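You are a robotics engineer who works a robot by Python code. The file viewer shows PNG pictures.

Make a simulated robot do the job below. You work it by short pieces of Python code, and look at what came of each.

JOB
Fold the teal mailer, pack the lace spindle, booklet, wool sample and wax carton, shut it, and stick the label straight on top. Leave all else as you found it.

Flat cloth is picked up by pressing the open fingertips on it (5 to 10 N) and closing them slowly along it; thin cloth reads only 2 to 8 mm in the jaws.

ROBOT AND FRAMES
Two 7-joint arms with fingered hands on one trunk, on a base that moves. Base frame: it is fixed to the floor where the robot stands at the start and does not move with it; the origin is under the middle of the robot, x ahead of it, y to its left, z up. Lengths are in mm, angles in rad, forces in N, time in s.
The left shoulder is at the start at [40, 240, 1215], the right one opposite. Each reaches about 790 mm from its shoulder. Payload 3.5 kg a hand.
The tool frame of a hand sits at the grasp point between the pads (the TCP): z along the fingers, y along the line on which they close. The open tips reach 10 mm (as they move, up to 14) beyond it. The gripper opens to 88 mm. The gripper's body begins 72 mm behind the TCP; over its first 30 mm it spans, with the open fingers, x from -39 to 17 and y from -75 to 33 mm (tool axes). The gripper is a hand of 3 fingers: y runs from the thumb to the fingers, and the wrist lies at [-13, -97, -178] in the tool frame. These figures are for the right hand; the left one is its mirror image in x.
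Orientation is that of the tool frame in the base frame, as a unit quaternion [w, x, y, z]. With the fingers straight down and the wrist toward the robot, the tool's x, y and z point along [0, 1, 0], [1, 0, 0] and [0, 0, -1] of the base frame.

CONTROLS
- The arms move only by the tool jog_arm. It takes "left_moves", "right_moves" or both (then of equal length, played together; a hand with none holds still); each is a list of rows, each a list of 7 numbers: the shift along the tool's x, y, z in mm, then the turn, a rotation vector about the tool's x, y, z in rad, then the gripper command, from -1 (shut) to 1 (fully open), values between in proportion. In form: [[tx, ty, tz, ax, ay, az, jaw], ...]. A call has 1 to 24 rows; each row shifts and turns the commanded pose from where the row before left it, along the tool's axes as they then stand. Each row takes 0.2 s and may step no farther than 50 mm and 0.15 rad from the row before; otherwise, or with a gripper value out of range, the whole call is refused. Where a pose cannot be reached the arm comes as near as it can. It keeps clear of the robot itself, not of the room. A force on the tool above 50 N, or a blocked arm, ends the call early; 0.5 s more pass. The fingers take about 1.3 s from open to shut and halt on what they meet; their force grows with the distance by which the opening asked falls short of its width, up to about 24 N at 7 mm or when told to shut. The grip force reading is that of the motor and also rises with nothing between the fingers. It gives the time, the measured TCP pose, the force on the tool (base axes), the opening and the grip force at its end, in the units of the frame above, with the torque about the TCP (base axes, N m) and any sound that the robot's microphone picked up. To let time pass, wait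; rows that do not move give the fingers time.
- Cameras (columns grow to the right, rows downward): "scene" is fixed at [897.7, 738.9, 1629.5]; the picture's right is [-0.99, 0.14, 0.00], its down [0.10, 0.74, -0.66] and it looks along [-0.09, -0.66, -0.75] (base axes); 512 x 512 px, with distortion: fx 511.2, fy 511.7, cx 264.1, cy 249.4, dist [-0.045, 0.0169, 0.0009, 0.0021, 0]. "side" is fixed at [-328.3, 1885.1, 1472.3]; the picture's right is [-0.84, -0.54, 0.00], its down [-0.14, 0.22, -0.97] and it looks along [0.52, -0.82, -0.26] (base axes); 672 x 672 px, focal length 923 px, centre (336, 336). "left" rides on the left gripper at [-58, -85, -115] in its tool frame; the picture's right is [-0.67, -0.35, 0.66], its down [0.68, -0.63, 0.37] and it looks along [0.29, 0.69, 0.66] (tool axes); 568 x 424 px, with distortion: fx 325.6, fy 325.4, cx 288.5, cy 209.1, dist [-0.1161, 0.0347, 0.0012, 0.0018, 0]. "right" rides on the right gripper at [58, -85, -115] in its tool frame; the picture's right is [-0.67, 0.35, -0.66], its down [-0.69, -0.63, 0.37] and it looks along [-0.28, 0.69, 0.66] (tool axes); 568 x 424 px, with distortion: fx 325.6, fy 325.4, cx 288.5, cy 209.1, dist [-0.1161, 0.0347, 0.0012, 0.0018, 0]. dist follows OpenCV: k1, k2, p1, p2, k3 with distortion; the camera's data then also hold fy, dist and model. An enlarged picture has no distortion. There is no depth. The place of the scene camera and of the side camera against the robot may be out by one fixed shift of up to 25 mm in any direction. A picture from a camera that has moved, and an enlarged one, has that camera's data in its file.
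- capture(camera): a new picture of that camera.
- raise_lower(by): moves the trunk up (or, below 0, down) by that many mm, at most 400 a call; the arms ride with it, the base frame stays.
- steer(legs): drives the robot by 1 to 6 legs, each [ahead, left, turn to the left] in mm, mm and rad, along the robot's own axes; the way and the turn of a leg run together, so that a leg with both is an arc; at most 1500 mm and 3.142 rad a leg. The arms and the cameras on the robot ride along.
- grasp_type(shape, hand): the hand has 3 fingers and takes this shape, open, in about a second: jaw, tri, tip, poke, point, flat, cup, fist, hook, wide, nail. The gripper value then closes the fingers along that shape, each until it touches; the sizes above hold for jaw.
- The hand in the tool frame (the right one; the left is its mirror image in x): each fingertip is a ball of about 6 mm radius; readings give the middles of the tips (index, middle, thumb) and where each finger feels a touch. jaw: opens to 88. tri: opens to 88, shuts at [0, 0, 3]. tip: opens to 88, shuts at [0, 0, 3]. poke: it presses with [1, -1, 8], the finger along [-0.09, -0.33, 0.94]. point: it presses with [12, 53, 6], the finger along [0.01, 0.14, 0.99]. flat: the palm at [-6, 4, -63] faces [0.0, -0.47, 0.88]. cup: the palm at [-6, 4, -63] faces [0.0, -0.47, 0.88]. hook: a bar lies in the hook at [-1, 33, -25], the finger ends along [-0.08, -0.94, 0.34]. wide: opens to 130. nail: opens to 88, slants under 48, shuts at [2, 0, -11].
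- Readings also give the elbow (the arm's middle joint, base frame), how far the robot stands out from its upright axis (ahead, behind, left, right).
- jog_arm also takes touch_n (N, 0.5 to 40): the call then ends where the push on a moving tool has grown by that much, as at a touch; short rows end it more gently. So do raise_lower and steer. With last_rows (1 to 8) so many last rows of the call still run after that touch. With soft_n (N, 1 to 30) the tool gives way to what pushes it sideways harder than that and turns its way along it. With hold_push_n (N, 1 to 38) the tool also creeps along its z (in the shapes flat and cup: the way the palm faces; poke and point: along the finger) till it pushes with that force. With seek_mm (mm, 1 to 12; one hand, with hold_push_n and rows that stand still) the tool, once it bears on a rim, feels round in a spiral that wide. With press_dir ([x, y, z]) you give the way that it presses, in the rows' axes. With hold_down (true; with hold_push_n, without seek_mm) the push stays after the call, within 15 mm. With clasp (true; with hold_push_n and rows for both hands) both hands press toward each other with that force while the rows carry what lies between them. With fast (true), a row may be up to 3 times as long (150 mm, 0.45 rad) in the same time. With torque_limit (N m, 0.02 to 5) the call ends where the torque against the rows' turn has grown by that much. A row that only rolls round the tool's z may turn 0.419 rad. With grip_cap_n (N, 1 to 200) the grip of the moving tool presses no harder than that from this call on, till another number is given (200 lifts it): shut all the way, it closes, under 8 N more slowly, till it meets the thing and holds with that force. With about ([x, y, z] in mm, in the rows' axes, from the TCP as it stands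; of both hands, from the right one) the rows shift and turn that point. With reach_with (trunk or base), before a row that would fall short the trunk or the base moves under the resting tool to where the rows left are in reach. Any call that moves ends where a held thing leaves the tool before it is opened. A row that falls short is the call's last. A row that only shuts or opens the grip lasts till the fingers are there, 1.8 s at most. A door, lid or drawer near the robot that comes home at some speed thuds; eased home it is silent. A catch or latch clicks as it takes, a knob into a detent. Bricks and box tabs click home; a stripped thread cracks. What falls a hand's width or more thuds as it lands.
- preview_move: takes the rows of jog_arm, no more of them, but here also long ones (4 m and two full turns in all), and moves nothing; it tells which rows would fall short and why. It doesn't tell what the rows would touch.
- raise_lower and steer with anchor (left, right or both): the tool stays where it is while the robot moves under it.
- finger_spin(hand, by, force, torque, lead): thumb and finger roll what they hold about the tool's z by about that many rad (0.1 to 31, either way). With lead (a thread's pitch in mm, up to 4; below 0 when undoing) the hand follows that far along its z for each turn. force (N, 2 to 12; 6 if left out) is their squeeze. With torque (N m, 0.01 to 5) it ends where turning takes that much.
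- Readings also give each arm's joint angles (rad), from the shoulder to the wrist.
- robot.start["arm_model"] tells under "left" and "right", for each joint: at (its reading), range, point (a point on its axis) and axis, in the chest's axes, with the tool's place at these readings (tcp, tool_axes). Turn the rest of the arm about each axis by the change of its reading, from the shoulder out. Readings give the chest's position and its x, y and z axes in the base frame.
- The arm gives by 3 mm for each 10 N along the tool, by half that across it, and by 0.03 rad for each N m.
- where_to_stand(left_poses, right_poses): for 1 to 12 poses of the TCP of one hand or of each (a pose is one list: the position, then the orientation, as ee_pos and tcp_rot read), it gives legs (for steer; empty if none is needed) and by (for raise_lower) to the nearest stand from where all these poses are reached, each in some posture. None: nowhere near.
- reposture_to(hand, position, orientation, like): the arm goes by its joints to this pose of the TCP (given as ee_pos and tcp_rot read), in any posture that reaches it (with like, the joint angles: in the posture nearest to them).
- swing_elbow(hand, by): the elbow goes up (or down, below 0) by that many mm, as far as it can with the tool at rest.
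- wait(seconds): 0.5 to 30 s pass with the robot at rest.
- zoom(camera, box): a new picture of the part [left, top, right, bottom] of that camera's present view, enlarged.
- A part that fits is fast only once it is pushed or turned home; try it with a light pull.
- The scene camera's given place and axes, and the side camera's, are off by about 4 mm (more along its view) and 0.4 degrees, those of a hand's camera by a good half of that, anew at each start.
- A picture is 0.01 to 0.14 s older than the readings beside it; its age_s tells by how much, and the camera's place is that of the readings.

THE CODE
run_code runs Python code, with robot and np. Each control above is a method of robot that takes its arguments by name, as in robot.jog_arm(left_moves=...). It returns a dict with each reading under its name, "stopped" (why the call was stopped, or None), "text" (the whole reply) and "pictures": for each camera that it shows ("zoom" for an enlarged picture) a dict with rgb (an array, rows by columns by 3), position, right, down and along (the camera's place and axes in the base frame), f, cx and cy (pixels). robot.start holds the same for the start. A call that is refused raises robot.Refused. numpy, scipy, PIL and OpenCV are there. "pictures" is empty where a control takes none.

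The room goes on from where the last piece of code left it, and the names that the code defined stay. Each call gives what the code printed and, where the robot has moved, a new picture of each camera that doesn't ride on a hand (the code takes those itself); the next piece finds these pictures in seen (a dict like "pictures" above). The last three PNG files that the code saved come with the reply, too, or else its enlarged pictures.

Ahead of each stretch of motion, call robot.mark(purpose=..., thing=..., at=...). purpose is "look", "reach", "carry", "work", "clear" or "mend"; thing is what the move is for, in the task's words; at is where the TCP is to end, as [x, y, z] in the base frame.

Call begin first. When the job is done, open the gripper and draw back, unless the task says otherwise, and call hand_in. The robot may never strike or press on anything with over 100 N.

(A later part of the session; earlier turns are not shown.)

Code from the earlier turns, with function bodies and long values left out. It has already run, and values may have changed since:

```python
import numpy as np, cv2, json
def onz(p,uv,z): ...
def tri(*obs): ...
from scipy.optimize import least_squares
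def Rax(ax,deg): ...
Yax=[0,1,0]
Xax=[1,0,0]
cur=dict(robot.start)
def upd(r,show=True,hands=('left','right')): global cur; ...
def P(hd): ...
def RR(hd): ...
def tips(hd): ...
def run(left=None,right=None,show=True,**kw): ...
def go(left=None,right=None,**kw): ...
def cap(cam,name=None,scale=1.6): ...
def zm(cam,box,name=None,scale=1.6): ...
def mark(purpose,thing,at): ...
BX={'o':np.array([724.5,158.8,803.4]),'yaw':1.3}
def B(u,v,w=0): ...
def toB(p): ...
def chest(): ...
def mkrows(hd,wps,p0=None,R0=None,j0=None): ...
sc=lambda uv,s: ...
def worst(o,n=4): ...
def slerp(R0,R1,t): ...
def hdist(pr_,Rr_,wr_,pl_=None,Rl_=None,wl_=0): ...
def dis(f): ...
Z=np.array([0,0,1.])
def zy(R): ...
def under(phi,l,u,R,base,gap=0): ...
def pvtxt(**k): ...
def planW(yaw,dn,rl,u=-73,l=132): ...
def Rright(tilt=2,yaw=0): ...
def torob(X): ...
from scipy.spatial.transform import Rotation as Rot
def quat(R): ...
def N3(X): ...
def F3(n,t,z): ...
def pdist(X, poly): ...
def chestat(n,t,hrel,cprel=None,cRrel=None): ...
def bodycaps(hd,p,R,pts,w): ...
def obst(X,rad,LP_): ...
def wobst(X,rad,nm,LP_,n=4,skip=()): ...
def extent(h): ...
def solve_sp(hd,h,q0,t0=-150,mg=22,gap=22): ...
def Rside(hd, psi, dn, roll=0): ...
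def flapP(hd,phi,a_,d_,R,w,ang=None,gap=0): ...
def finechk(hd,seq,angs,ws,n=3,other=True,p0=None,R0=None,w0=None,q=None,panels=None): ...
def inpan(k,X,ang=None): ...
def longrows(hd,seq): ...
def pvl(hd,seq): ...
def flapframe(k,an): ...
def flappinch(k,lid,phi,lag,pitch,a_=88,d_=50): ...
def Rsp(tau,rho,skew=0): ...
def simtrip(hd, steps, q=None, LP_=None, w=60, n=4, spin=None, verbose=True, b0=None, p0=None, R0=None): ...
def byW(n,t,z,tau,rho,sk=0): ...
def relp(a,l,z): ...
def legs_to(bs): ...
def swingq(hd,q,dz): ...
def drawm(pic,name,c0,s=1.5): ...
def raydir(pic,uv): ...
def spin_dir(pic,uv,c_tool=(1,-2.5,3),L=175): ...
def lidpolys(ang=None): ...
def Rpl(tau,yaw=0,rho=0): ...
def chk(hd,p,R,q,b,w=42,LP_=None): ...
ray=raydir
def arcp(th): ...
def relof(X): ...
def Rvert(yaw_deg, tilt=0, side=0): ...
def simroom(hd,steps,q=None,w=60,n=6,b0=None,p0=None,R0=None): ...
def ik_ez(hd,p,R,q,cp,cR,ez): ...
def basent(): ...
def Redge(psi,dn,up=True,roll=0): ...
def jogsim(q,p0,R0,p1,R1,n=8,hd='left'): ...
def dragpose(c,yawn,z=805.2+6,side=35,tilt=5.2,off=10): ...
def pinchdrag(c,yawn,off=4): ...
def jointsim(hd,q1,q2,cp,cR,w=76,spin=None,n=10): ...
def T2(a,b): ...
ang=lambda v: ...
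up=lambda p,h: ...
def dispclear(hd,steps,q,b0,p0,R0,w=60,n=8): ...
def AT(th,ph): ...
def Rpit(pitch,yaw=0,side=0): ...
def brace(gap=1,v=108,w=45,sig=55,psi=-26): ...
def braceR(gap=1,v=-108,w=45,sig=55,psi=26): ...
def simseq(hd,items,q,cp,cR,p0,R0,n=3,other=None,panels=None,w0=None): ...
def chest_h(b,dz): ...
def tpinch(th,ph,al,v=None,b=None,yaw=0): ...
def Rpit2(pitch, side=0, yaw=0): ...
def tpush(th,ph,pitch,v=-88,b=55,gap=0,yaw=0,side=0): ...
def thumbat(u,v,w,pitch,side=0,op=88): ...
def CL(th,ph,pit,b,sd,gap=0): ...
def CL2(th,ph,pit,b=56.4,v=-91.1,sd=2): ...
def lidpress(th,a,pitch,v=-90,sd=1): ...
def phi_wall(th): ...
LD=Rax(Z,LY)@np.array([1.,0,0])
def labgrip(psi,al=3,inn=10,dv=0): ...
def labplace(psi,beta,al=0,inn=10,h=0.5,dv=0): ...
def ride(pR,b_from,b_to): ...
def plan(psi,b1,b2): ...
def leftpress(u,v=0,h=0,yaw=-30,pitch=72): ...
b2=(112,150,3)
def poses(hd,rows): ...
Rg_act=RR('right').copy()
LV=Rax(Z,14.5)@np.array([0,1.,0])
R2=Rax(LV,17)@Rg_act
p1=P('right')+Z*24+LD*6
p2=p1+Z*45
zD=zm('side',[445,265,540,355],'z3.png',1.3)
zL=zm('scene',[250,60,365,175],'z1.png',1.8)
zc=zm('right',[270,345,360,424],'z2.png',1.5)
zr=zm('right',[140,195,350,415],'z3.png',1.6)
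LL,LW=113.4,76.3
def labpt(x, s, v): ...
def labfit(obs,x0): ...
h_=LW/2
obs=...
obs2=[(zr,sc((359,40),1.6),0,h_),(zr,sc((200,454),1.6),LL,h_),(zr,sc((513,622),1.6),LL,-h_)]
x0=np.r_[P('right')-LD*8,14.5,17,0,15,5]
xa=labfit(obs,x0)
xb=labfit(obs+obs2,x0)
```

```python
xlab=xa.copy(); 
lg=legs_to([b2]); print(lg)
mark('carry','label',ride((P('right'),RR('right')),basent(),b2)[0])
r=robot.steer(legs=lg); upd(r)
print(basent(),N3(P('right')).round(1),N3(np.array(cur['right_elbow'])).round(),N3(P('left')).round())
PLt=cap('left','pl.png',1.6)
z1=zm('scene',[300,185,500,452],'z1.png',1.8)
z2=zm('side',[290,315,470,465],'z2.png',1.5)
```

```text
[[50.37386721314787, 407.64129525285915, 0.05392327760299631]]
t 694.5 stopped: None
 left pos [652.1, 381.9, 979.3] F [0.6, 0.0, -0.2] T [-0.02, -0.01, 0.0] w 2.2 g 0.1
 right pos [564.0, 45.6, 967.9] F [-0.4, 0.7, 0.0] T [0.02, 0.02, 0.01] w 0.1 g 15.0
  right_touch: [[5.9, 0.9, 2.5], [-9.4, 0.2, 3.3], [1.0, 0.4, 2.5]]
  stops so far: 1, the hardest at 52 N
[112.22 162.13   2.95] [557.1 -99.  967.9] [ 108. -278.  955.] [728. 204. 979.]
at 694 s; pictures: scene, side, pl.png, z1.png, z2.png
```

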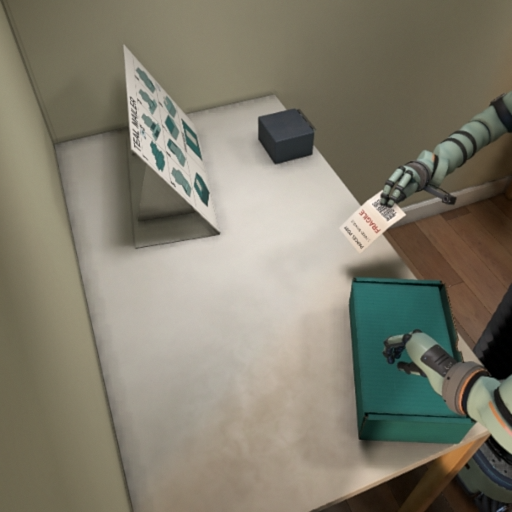

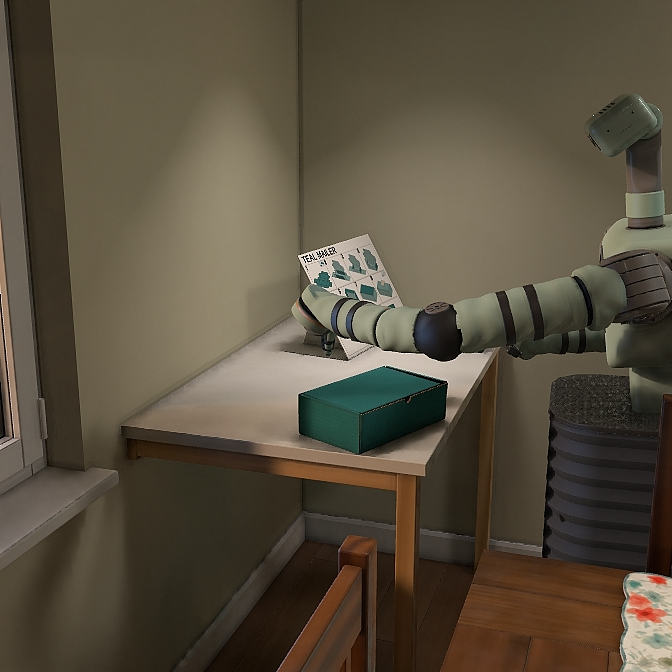

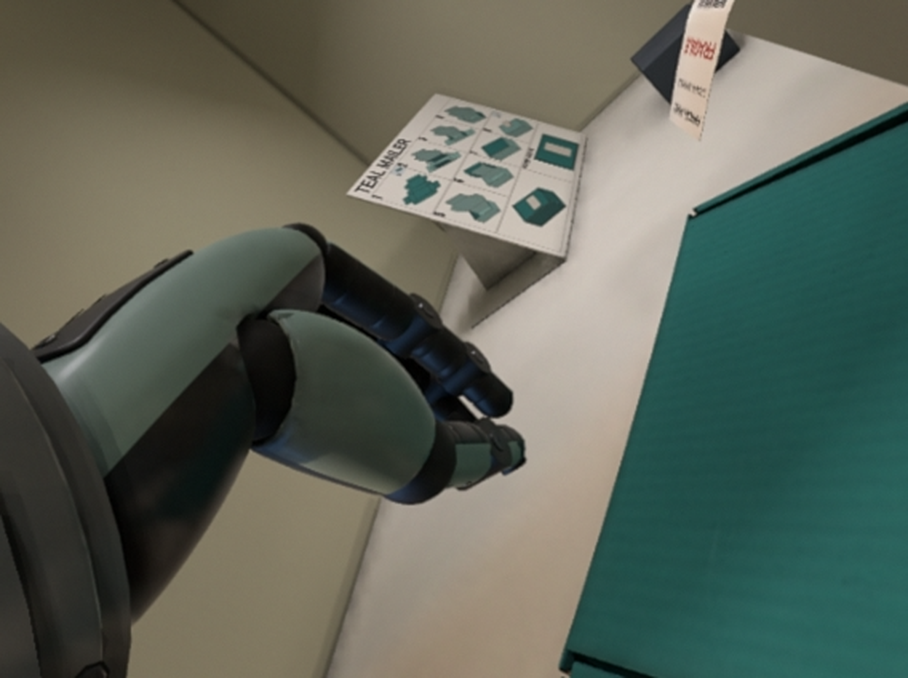

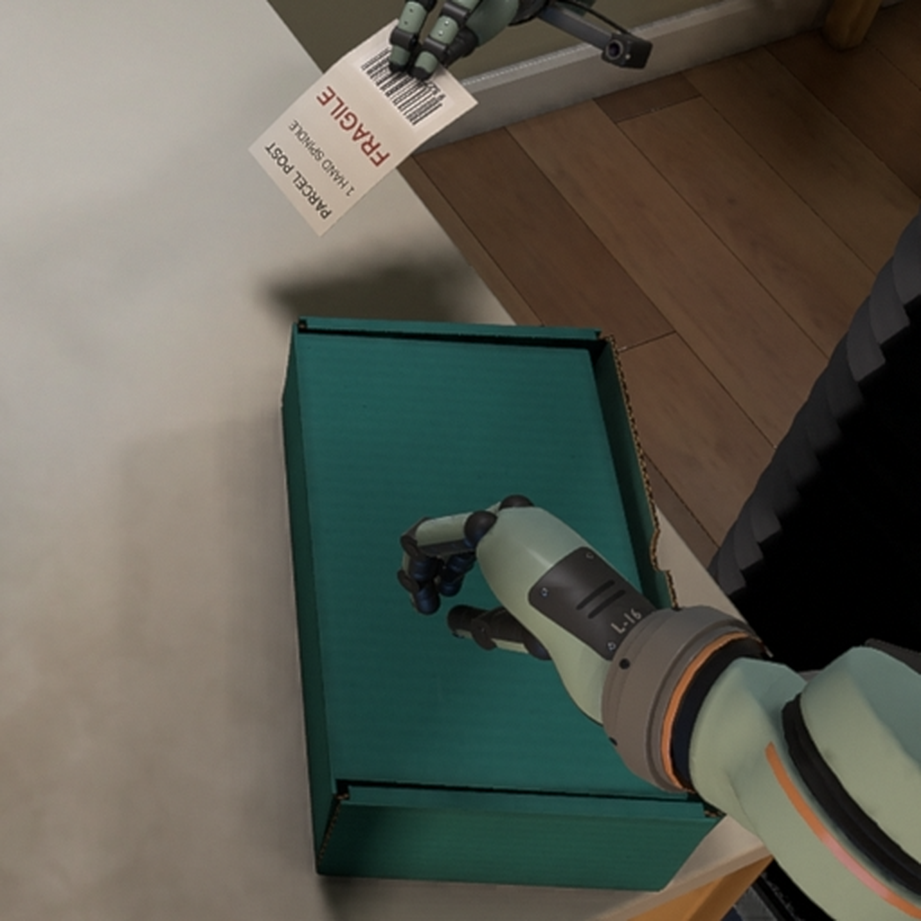

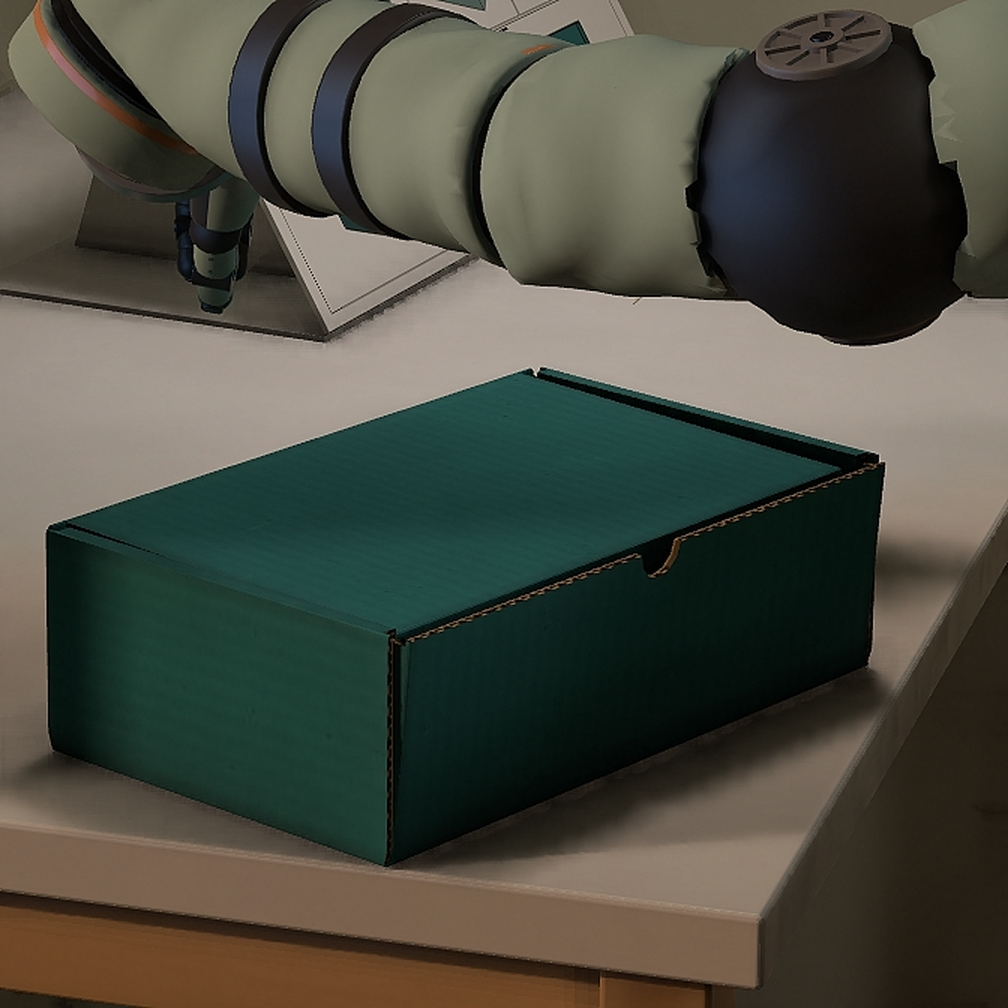

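```python
zL=zm('scene',[330,180,415,260],'z1.png',1.8)
zl=zm('left',[390,0,490,100],'z2.png',1.5)
zr=zm('right',[140,195,350,415],'z3.png',1.6)
```

```text
at 694 s; pictures: z1.png, z2.png, z3.png
```

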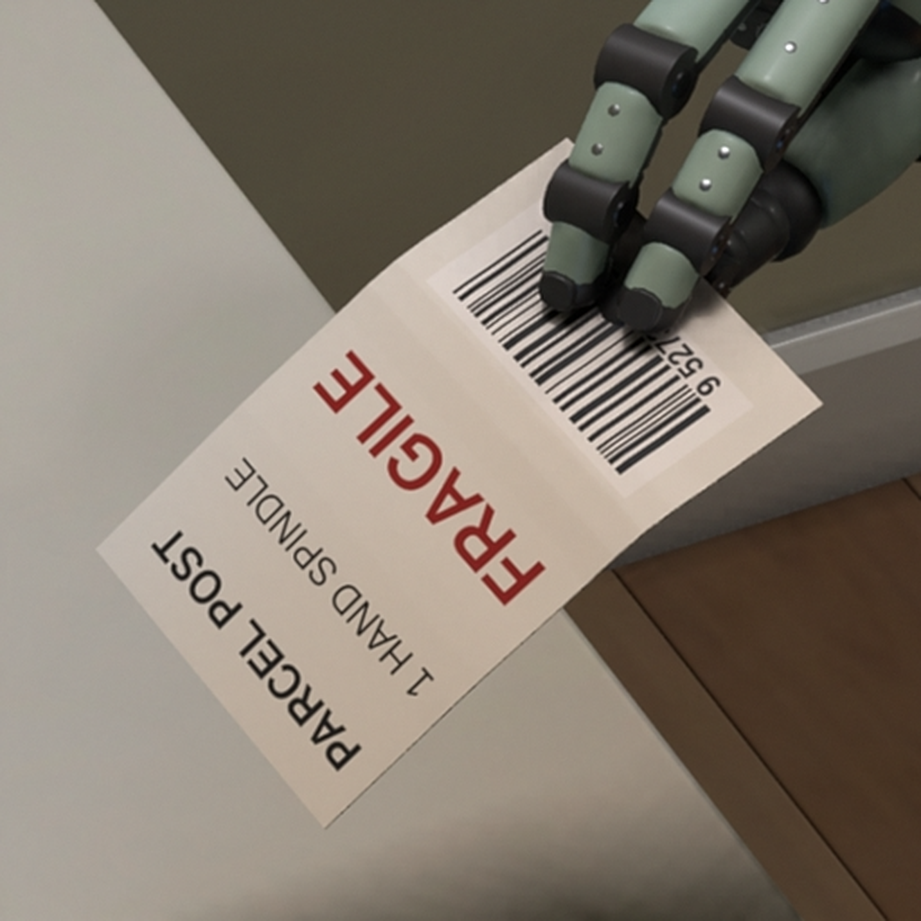

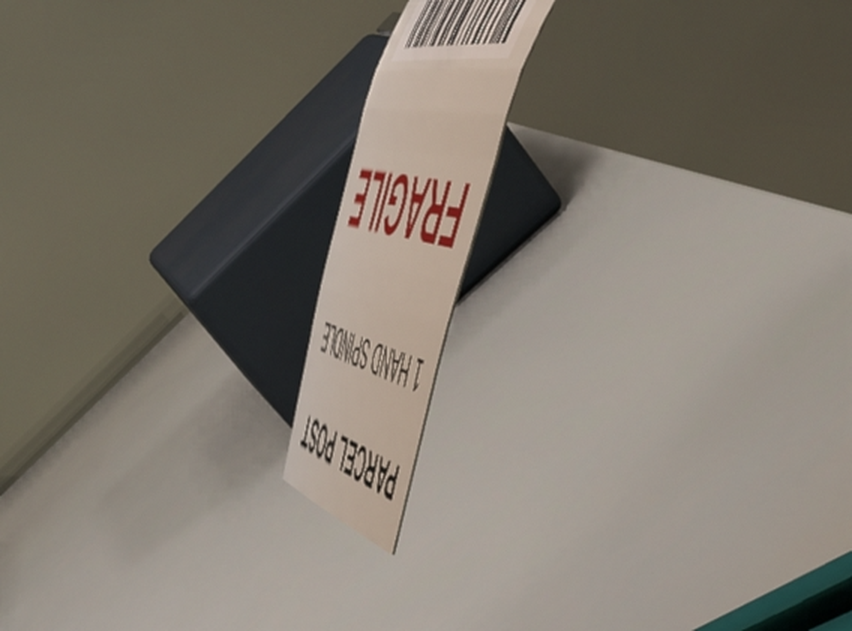

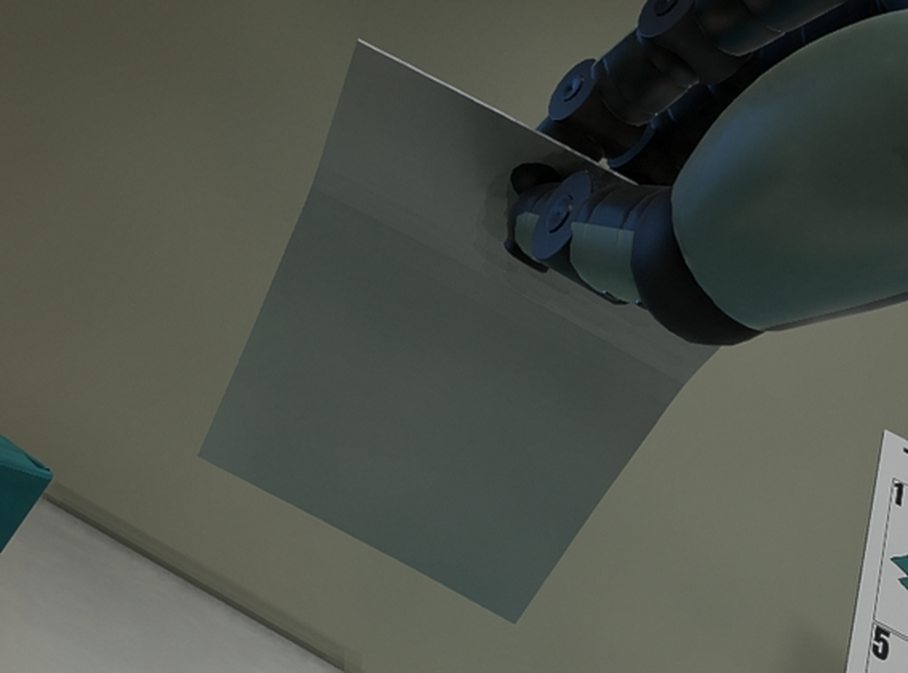

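```python
obs=[(zL,sc((823,404),1.8),0,h_),(zL,sc((567,138),1.8),0,-h_),(zL,sc((327,829),1.8),LL,h_),(zL,sc((96,549),1.8),LL,-h_),(zL,sc((628,545),1.8),LL/3,h_),(zL,sc((388,266),1.8),LL/3,-h_),(zL,sc((229,416),1.8),2*LL/3,-h_),
     (zl,sc((394,554),1.5),LL,h_),(zl,sc((283,480),1.5),LL,-h_)]
obs2=[(zr,sc((359,40),1.6),0,h_),(zr,sc((199,455),1.6),LL,h_),(zr,sc((516,624),1.6),LL,-h_)]
x0=np.r_[P('right')-LD*8,18,17,0,20,5]
xa=labfit(obs,x0); xb=labfit(obs+obs2,x0); xc=labfit(obs[:7],x0)
for x in (xa,xb,xc):
    print('near mid in tool',((x[:3]-P('right'))@RR('right')).round(1),'rel far',(labpt(x,LL,0)-P('right')).round(1))
    e=labpt(x,LL,h_)-labpt(x,LL,-h_); print('far edge yaw',np.degrees(np.arctan2(e[1],e[0]))-90,'roll',np.degrees(np.arcsin(e[2]/LW)))
e=RR('right')@Rg_act.T@LV; print('if unslipped: yaw',np.degrees(np.arctan2(e[1],e[0]))-90,'roll',np.degrees(np.arcsin(e[2])))
```

```text
lab [557.1  41.8 971.8  18.6  27.7  -1.    4.1  19.6] res [1.1 0.8 0.4 1.  2.3 1.  3.5 2.4 1.7]
lab [559.   45.7 975.8  18.   28.4  -0.7   3.3  23. ] res [1.2 0.5 0.7 1.9 1.8 1.1 3.7 3.5 1.8 0.3 1.1 1.4]
lab [558.9  45.1 975.1  18.5  27.8  -0.6   8.8  10.1] res [1.2 1.  1.2 0.9 1.9 0.7 2.1]
near mid in tool [ 2.2  1.4 -8.4] rel far [ 77.7  24.2 -63.2]
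far edge yaw 19.046093337571207 roll -0.9151986296528206
near mid in tool [ 4.3  6.2 -5.6] rel far [ 78.1  26.8 -60.8]
far edge yaw 18.33085817218759 roll -0.6458622402784037
near mid in tool [ 3.8  5.4 -5.8] rel far [ 80.1  27.7 -60.5]
far edge yaw 18.781573646610298 roll -0.5712143689108298
if unslipped: yaw 17.66946027222704 roll 0.055451140093910424
at 694 s; pictures: none, as the robot has not moved
```

```python
lyaw=18.3
Rh_=Rax(Z,BX['yaw']-lyaw)@RR('right')
UF=61.0
ph=B(UF-83,1.5,82.7+62+19)
print(toB(P('right')).round(),toB(ph).round(),ph.round())
rows=mkrows('right',[((P('right')+ph)/2+Z*4,slerp(RR('right'),Rh_,0.5),None,-4),(ph,Rh_,None,-5)])
print(robot.preview_move(right_moves=rows)['text'].split('\n')[0])
print(worst(hdist(ph,Rh_,2,P('left'),RR('left'),2),3))
mark('carry','label',ph)
r=run(right=rows)
print(toB(P('right')).round(1),np.degrees(np.linalg.norm(Rot.from_matrix(RR('right').T@Rh_).as_rotvec())),cur['right_joint angles'],N3(np.array(cur['right_elbow'])).round(),chest()[0])
PLt=cap('left','pl.png',1.6)
z1=zm('scene',[335,262,495,452],'z1.png',1.8)
z2=zm('side',[290,315,470,465],'z2.png',1.5)
```

```text
[  19. -254.  164.] [-22.   2. 164.] [570. 304. 967.]
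every row is in reach
[('i3/i3', 88.2), ('i3/i2', 88.3), ('i2/i2', 94.3)]
t 698.1 stopped: None
 left pos [652.2, 381.6, 979.4] F [0.2, 0.9, -0.3] T [-0.01, -0.01, -0.02] w 2.2 g 0.1
 right pos [571.4, 303.0, 966.4] F [0.9, 0.3, -0.7] T [0.01, 0.03, -0.01] w 0.1 g 14.7
  right_touch: [[8.9, 0.5, 2.2], [-10.3, 0.1, 3.0], [1.8, -1.6, 2.3]]
  right joints allow a turn about the tool's z of: [0.873, -2.443]
  stops so far: 1, the hardest at 52 N
[-20.8   0.5 163. ] 0.30875624344133606 [0.452, 0.223, -0.885, 1.747, 1.276, 1.361, -1.874] [ 292. -104.  896.] [  70.5  184.9 1175.8]
at 698 s; pictures: scene, side, pl.png, z1.png, z2.png
```

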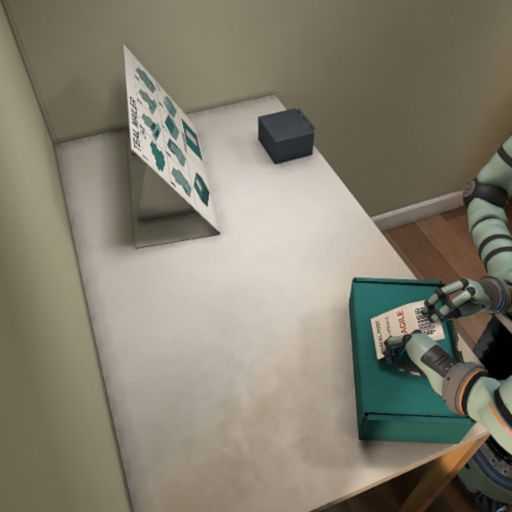

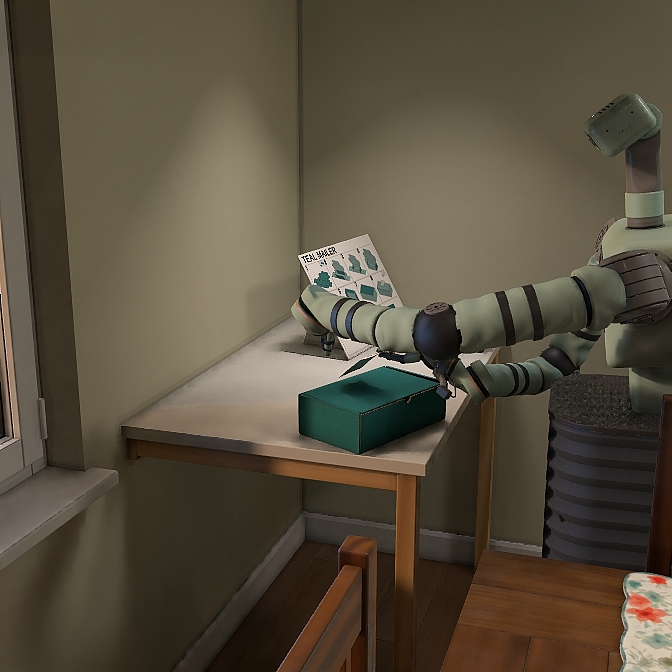

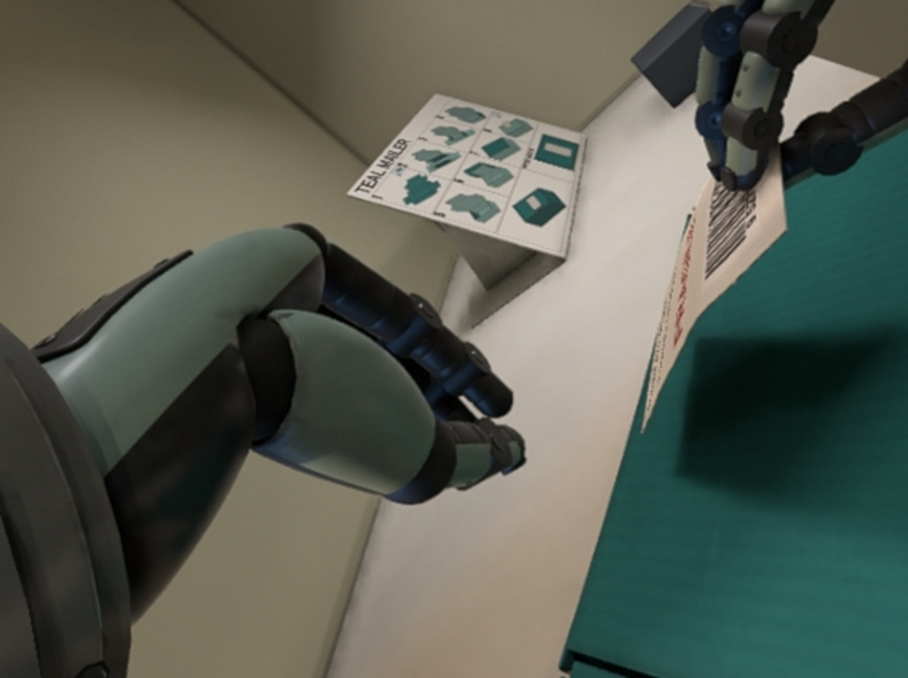

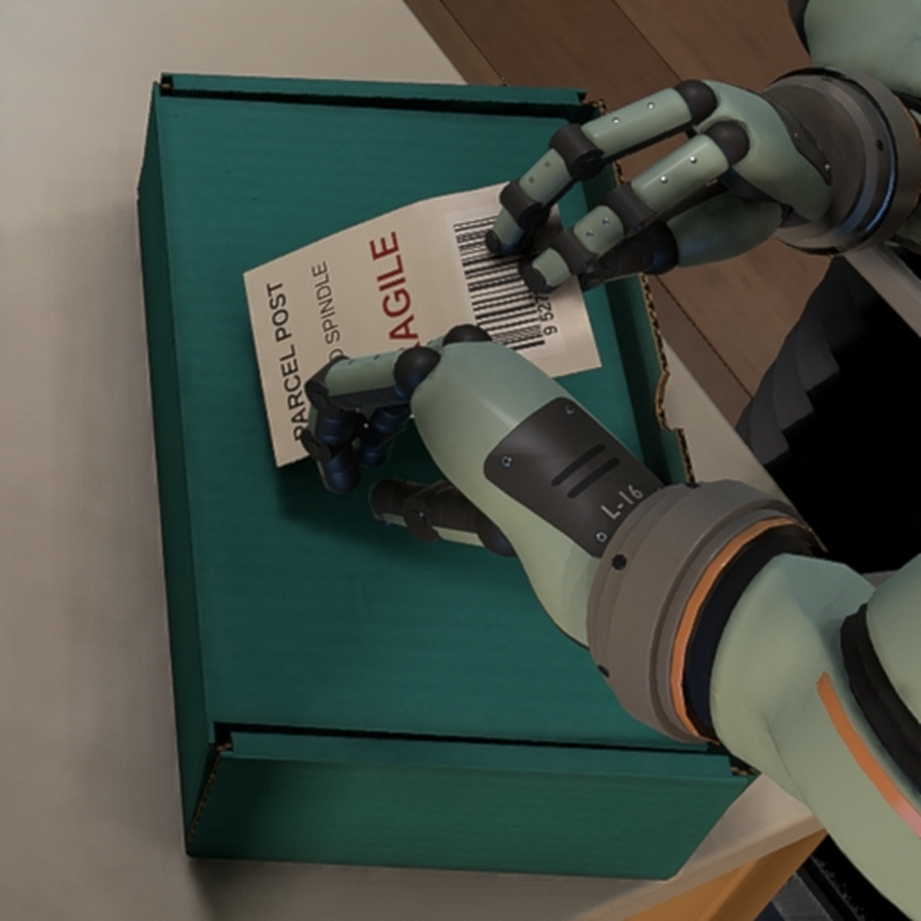

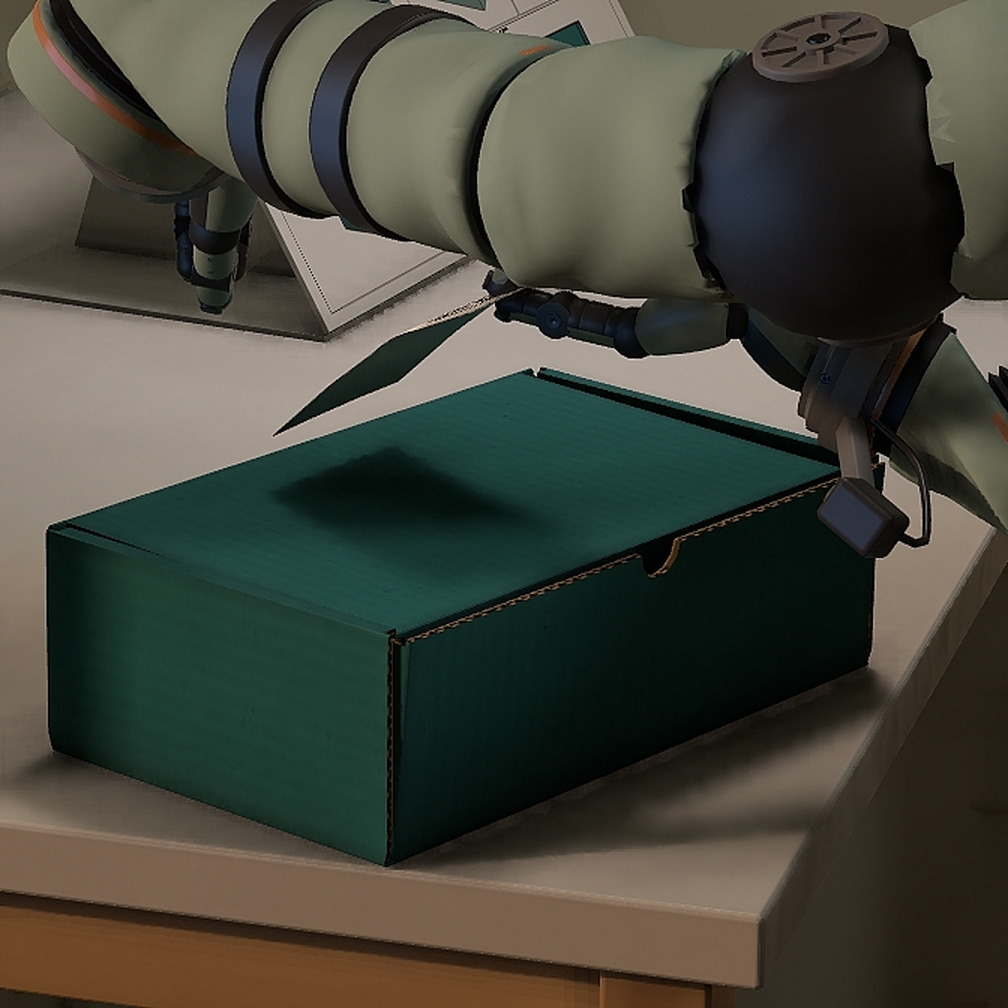

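```python
FL,e1=tri((z1,sc((277,467),1.8)),(z2,sc((273,435),1.5))); FR,e2=tri((z1,sc((244,273),1.8)),(z2,sc((395,383),1.5)))
FL3,e3=tri((z1,sc((277,467),1.8)),(PLt,sc((642,434),1.6))); NL,e4=tri((z1,sc((602,367),1.8)),(PLt,sc((787,227),1.6)))
print(toB(FL).round(1),e1,toB(FR).round(1),e2,toB(FL3).round(1),e3,toB(NL).round(1),e4)
for zf in (FL[2],FL3[2]):
    a,b=toB(onz(z1,sc((277,467),1.8),zf)),toB(onz(z1,sc((244,273),1.8),zf)); print(a.round(1),b.round(1),np.linalg.norm(a-b).round(1),'yaw rel',np.degrees(np.arctan2(-(a-b)[0],(a-b)[1])).round(2))
lc=[toB(onz(z1,sc(uv,1.8),803.4+w)) for uv,w in (((163,97),83.4),((211,722),83.4),((569,120),79.2),((706,750),79.2))]
print(np.round(lc,1))
for a,b in ((lc[1],lc[0]),(lc[3],lc[2])): print('lid edge yaw rel',np.degrees(np.arctan2(-(a-b)[0],(a-b)[1])).round(2))
for a,b in ((lc[0],lc[2]),(lc[1],lc[3])): print('lid side yaw rel',np.degrees(np.arctan2((a-b)[1],(a-b)[0])).round(2))
print('lid centre',np.mean(lc,0).round(1))
```

```text
[ 60.4  45.5 102.1] [0.2, 0.2] [ 66.1 -29.9 104.9] [0.8, 0.8] [59.8 43.2 99.5] [0.9, 0.9] [-33.7  39.1 165.7] [1.7, 1.7]
[ 60.5  45.7 102.1] [ 65.  -32.6 102.1] 78.5 yaw rel 3.26
[60.  44.2 99.5] [ 64.4 -34.4  99.5] 78.8 yaw rel 3.26
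[[  85.6 -126.5   83.4]
 [  86.4  129.    83.4]
 [ -72.8 -127.1   79.2]
 [ -72.7  127.9   79.2]]
lid edge yaw rel -0.17
lid edge yaw rel -0.03
lid side yaw rel 0.19
lid side yaw rel 0.39
lid centre [ 6.6  0.8 81.3]
at 698 s; pictures: none, as the robot has not moved
```

```python
zL=zm('scene',[364,288,450,372],'z1.png',1.8)
zS=zm('side',[325,345,405,400],'z2.png',1.5)
zr2=zm('right',[140,195,350,415],'z3.png',1.6)
```

```text
at 698 s; pictures: z1.png, z2.png, z3.png
```

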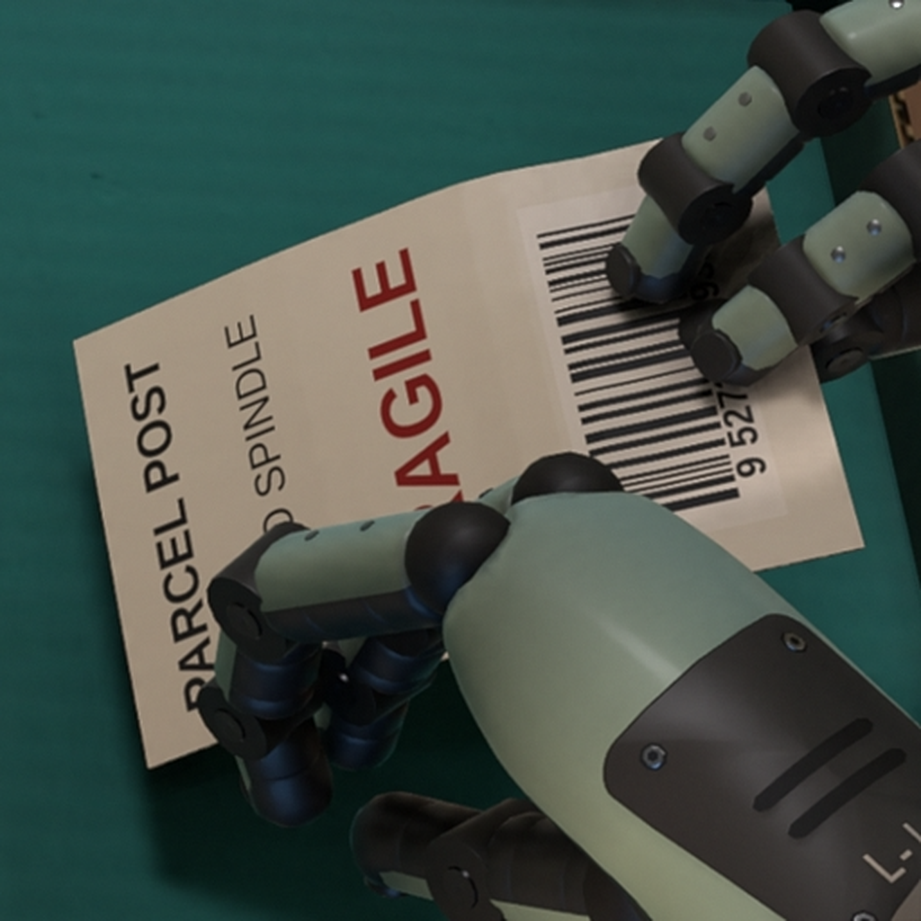

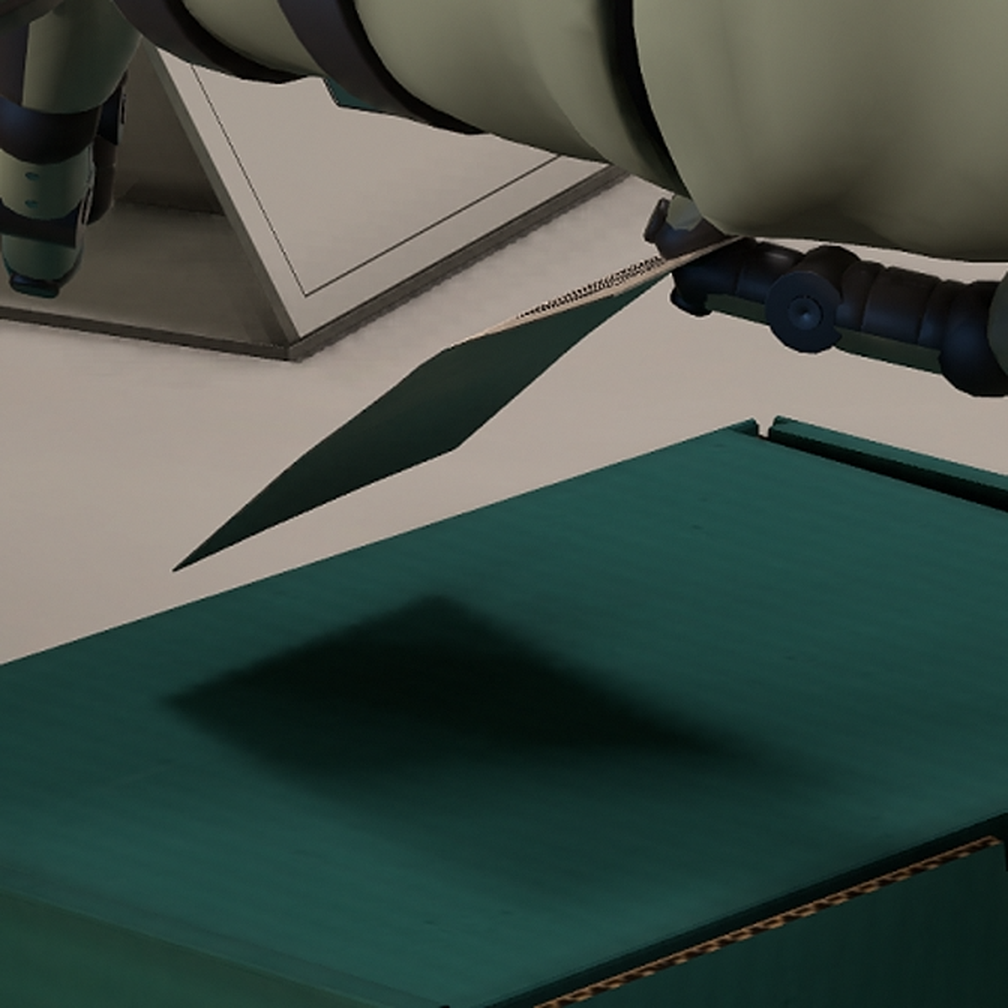

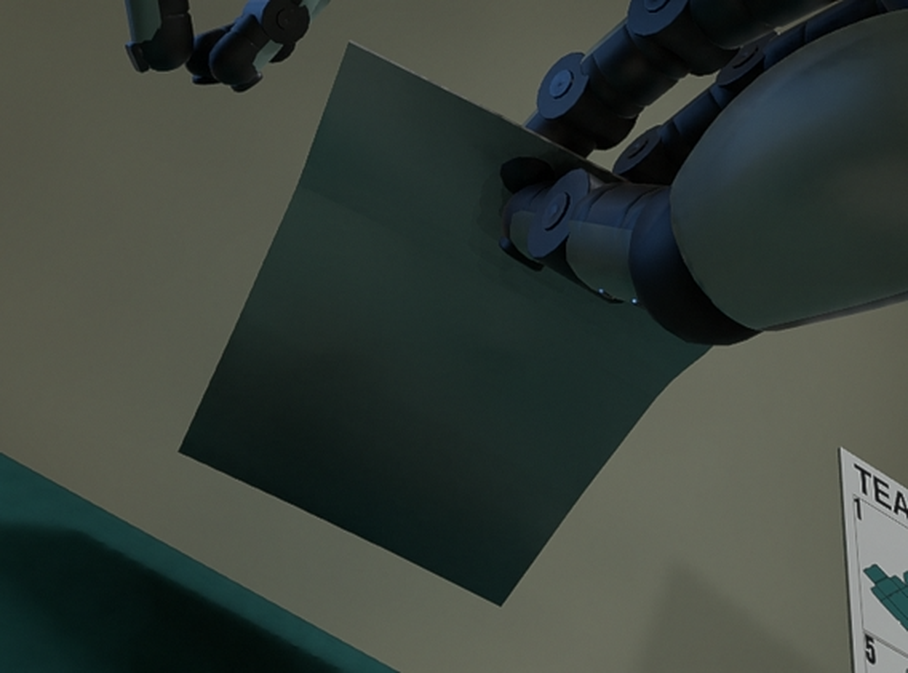

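```python
FL,e1=tri((zL,sc((147,769),1.8)),(zS,sc((173,572),1.5))); FR,e2=tri((zL,sc((73,341),1.8)),(zS,sc((452,450),1.5)))
print(toB(FL).round(1),e1,toB(FR).round(1),e2,np.linalg.norm(FL-FR))
# edge direction from the two planes (each camera sees the edge as a plane)
def edgedir(pa,a1,a2,pb,b1,b2):
    na=np.cross(ray(pa,a1)[1],ray(pa,a2)[1]); nb=np.cross(ray(pb,b1)[1],ray(pb,b2)[1]); d=np.cross(na,nb); d/=np.linalg.norm(d)
    d=d@Rax(Z,BX['yaw']); d*=np.sign(d[1]); return round(np.degrees(np.arctan2(-d[0],d[1])),2),round(np.degrees(np.arcsin(d[2])),2)
print('scene+side',edgedir(zL,sc((147,769),1.8),sc((73,341),1.8),zS,sc((173,572),1.5),sc((452,450),1.5)))
print('scene+hand',edgedir(zL,sc((147,769),1.8),sc((73,341),1.8),zr2,sc((179,451),1.6),sc((501,606),1.6)))
print('side+hand',edgedir(zS,sc((173,572),1.5),sc((452,450),1.5),zr2,sc((179,451),1.6),sc((501,606),1.6)))
print('lid back edge scene+hand',edgedir(z1,sc((163,97),1.8),sc((211,722),1.8),zr2,sc((0,453),1.6),sc((401,672),1.6)))
print(cur['right_fingertips'])
```

```text
[ 60.4  45.4 101.7] [0.1, 0.1] [ 65.9 -30.2 104.9] [0.3, 0.3] 75.92563442058209
scene+side (np.float64(4.03), np.float64(-2.48))
scene+hand (np.float64(4.0), np.float64(-2.36))
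side+hand (np.float64(4.28), np.float64(-2.33))
lid back edge scene+hand (np.float64(-0.14), np.float64(-0.19))
[[9.1, 3.0, 2.1], [-10.2, 4.2, 3.9], [2.1, -3.9, 2.3]]
at 698 s; pictures: none, as the robot has not moved
```

```python
Ub=Rax(Z,BX['yaw'])@np.array([1.,0,0]); Vb=Rax(Z,BX['yaw'])@np.array([0,1.,0])
Rc=Rax(Ub,2.4)@Rax(Z,-4.1)@RR('right')
pc=B(-22.3,-2.8,148)
mark('carry','label',pc)
r=go(right=[(pc,Rc,None,-3)])
print(toB(P('right')).round(1),np.degrees(Rot.from_matrix(RR('right')@Rc.T).as_rotvec()).round(2),cur['right_fingertips'])
zL=zm('scene',[364,288,450,372],'z1.png',1.8)
zS=zm('side',[325,345,405,400],'z2.png',1.5)
zr2=zm('right',[140,195,350,415],'z3.png',1.6)
```

```text
t 699.9 stopped: None
 left pos [652.2, 381.8, 979.3] F [-0.5, -0.5, -0.1] T [0.02, 0.0, 0.02] w 2.2 g 0.1
 right pos [570.3, 299.1, 951.2] F [0.1, -0.3, -0.1] T [0.01, 0.01, -0.03] w 0.1 g 15.4
  right_touch: [[6.8, 1.3, 1.1], [-8.6, -0.2, 3.7], [2.5, -0.2, 1.9]]
  right joints allow a turn about the tool's z of: [0.873, -2.269]
  stops so far: 1, the hardest at 52 N
[-21.2  -3.5 147.8] [-0.22  0.2   0.39] [[6.6, 4.5, 2.6], [-8.9, 2.4, 3.2], [2.3, -2.3, 1.8]]
at 700 s; pictures: scene, side, z1.png, z2.png, z3.png
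```

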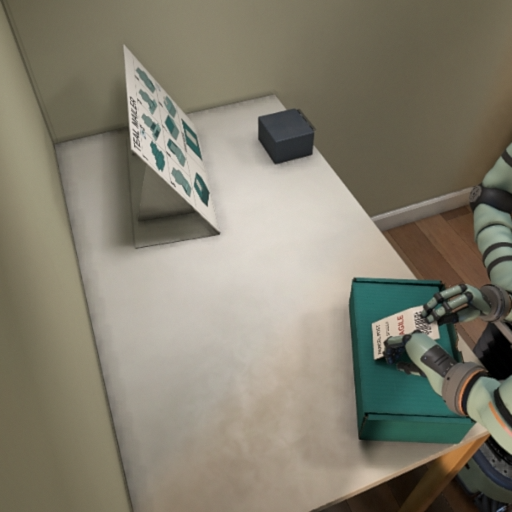

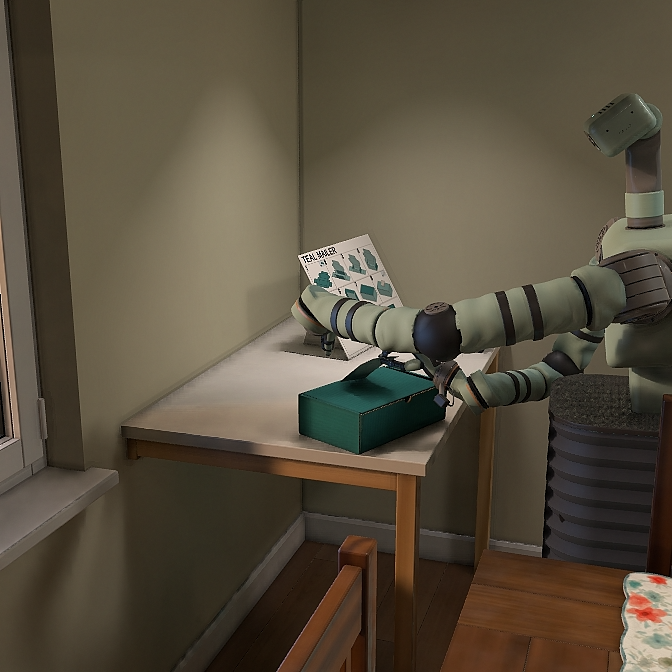

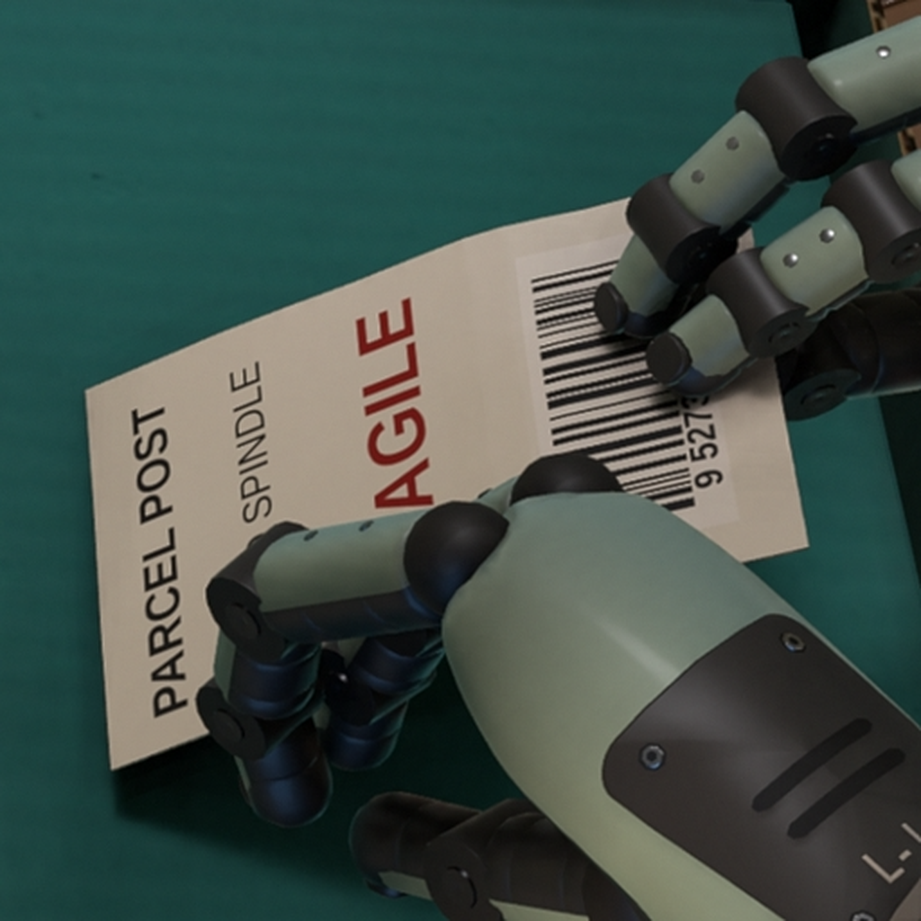

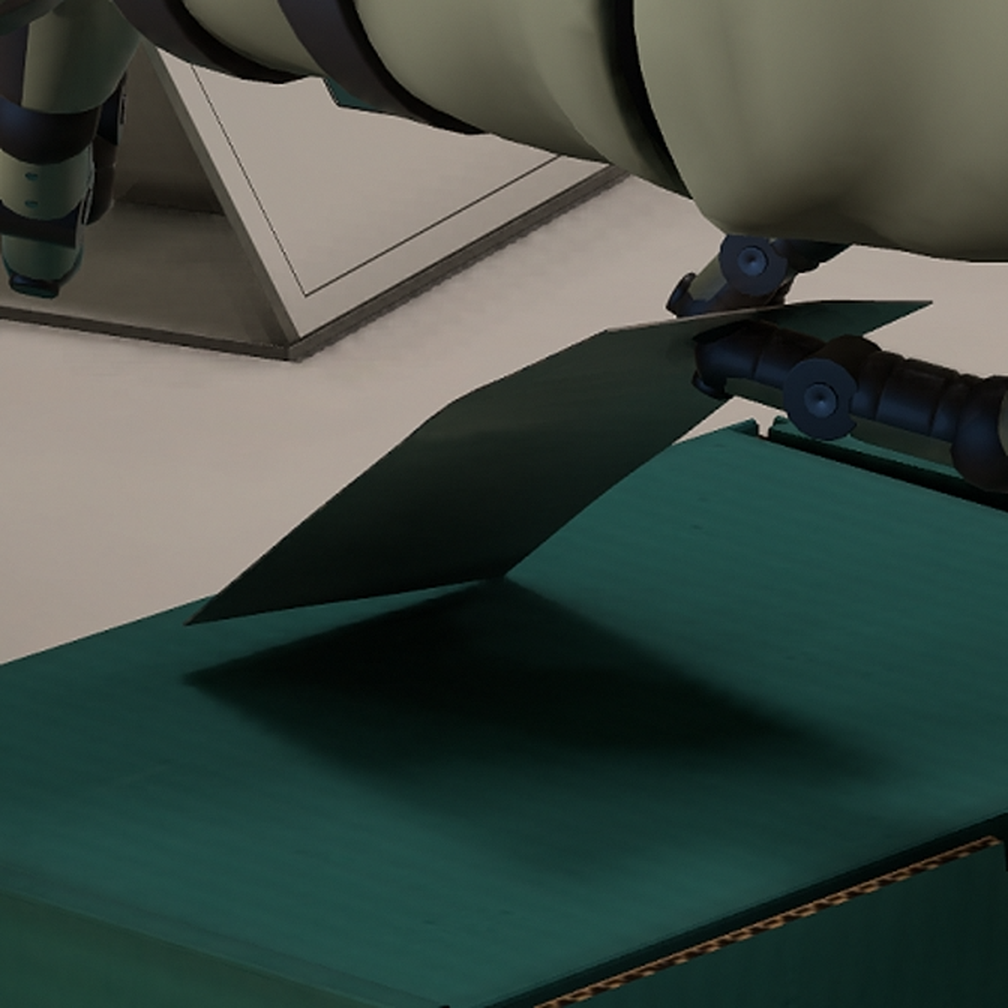

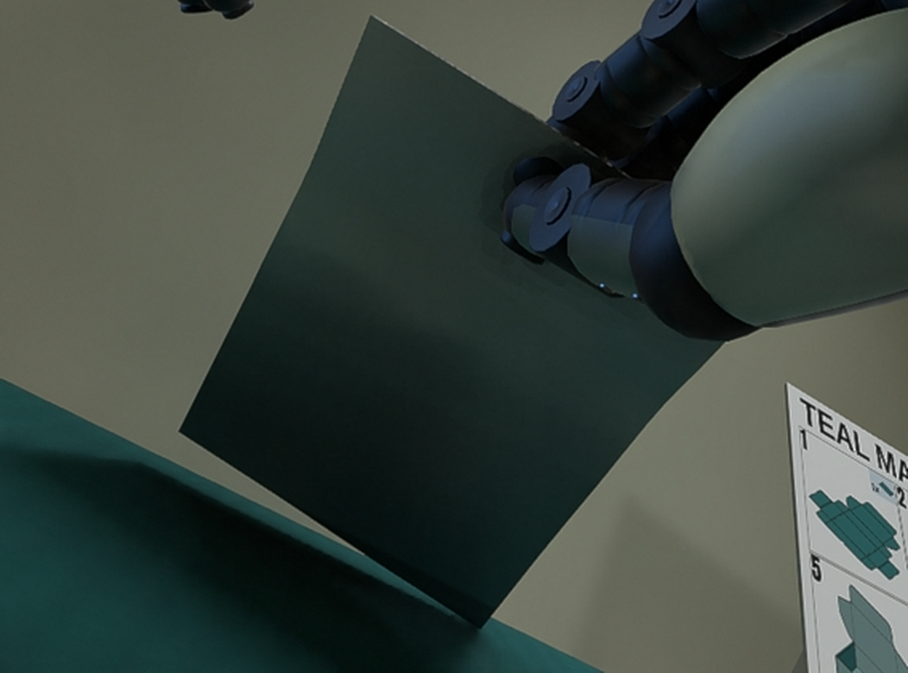

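```python
FL,e1=tri((zL,sc((112,770),1.8)),(zS,sc((187,625),1.5))); FR,e2=tri((zL,sc((85,390),1.8)),(zS,sc((497,577),1.5))); NL,e3=tri((zL,sc((808,546),1.8)),(zS,sc((607,330),1.5)))
print(toB(FL).round(1),e1,toB(FR).round(1),e2,toB(NL).round(1),e3,np.linalg.norm(FL-FR))
print('scene+side',edgedir(zL,sc((112,770),1.8),sc((85,390),1.8),zS,sc((187,625),1.5),sc((497,577),1.5)))
print('scene+hand',edgedir(zL,sc((112,770),1.8),sc((85,390),1.8),zr2,sc((179,430),1.6),sc((481,629),1.6)))
print([toB(t).round(1) for t in tips('right')])
```

```text
[63.2 39.2 90.3] [0.3, 0.3] [ 60.1 -35.7  82.5] [0.5, 0.5] [-26.5  37.1 159.4] [0.1, 0.1] 75.35205336211726
scene+side (np.float64(-2.75), np.float64(6.12))
scene+hand (np.float64(-2.76), np.float64(6.13))
[array([-19.6,   3.3, 152.4]), array([-14.6, -10.7, 147.8]), array([-21. ,  -0.6, 145.5])]
at 700 s; pictures: none, as the robot has not moved
```

```python
Rc=Rax(Z,2.8)@Rax(Ub,-4.0)@RR('right')
pc1=B(-23.3,-0.9,143.5); pc2=B(-29,-0.7,135)
mark('carry','label',pc2)
r=go(right=[(pc1,Rc,None,-2),(pc2,Rc,None,-2)])
print(toB(P('right')).round(1),np.degrees(Rot.from_matrix(RR('right')@Rc.T).as_rotvec()).round(2),cur['right_fingertips'])
zL=zm('scene',[364,288,450,372],'z1.png',1.8)
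zS=zm('side',[325,345,405,400],'z2.png',1.5)
zr2=zm('right',[140,195,350,415],'z3.png',1.6)
```

```text
t 701.2 stopped: None
 left pos [652.2, 381.9, 979.3] F [-0.6, 0.4, -0.2] T [0.05, 0.03, 0.01] w 2.2 g 0.2
 right pos [561.8, 304.3, 937.3] F [-0.3, 0.5, -0.5] T [-0.01, 0.03, 0.0] w 0.1 g 15.6
  right_touch: [[5.4, 0.1, 1.5], [-9.7, 1.2, 2.4], [0.1, 0.5, 1.9]]
  right joints allow a turn about the tool's z of: [0.873, -2.269]
  stops so far: 1, the hardest at 52 N
[-30.5   0.1 133.9] [ 0.13 -0.04 -0.28] [[6.5, 3.0, 2.0], [-9.9, 5.3, 4.2], [-1.1, -3.8, 2.6]]
at 701 s; pictures: scene, side, z1.png, z2.png, z3.png
```

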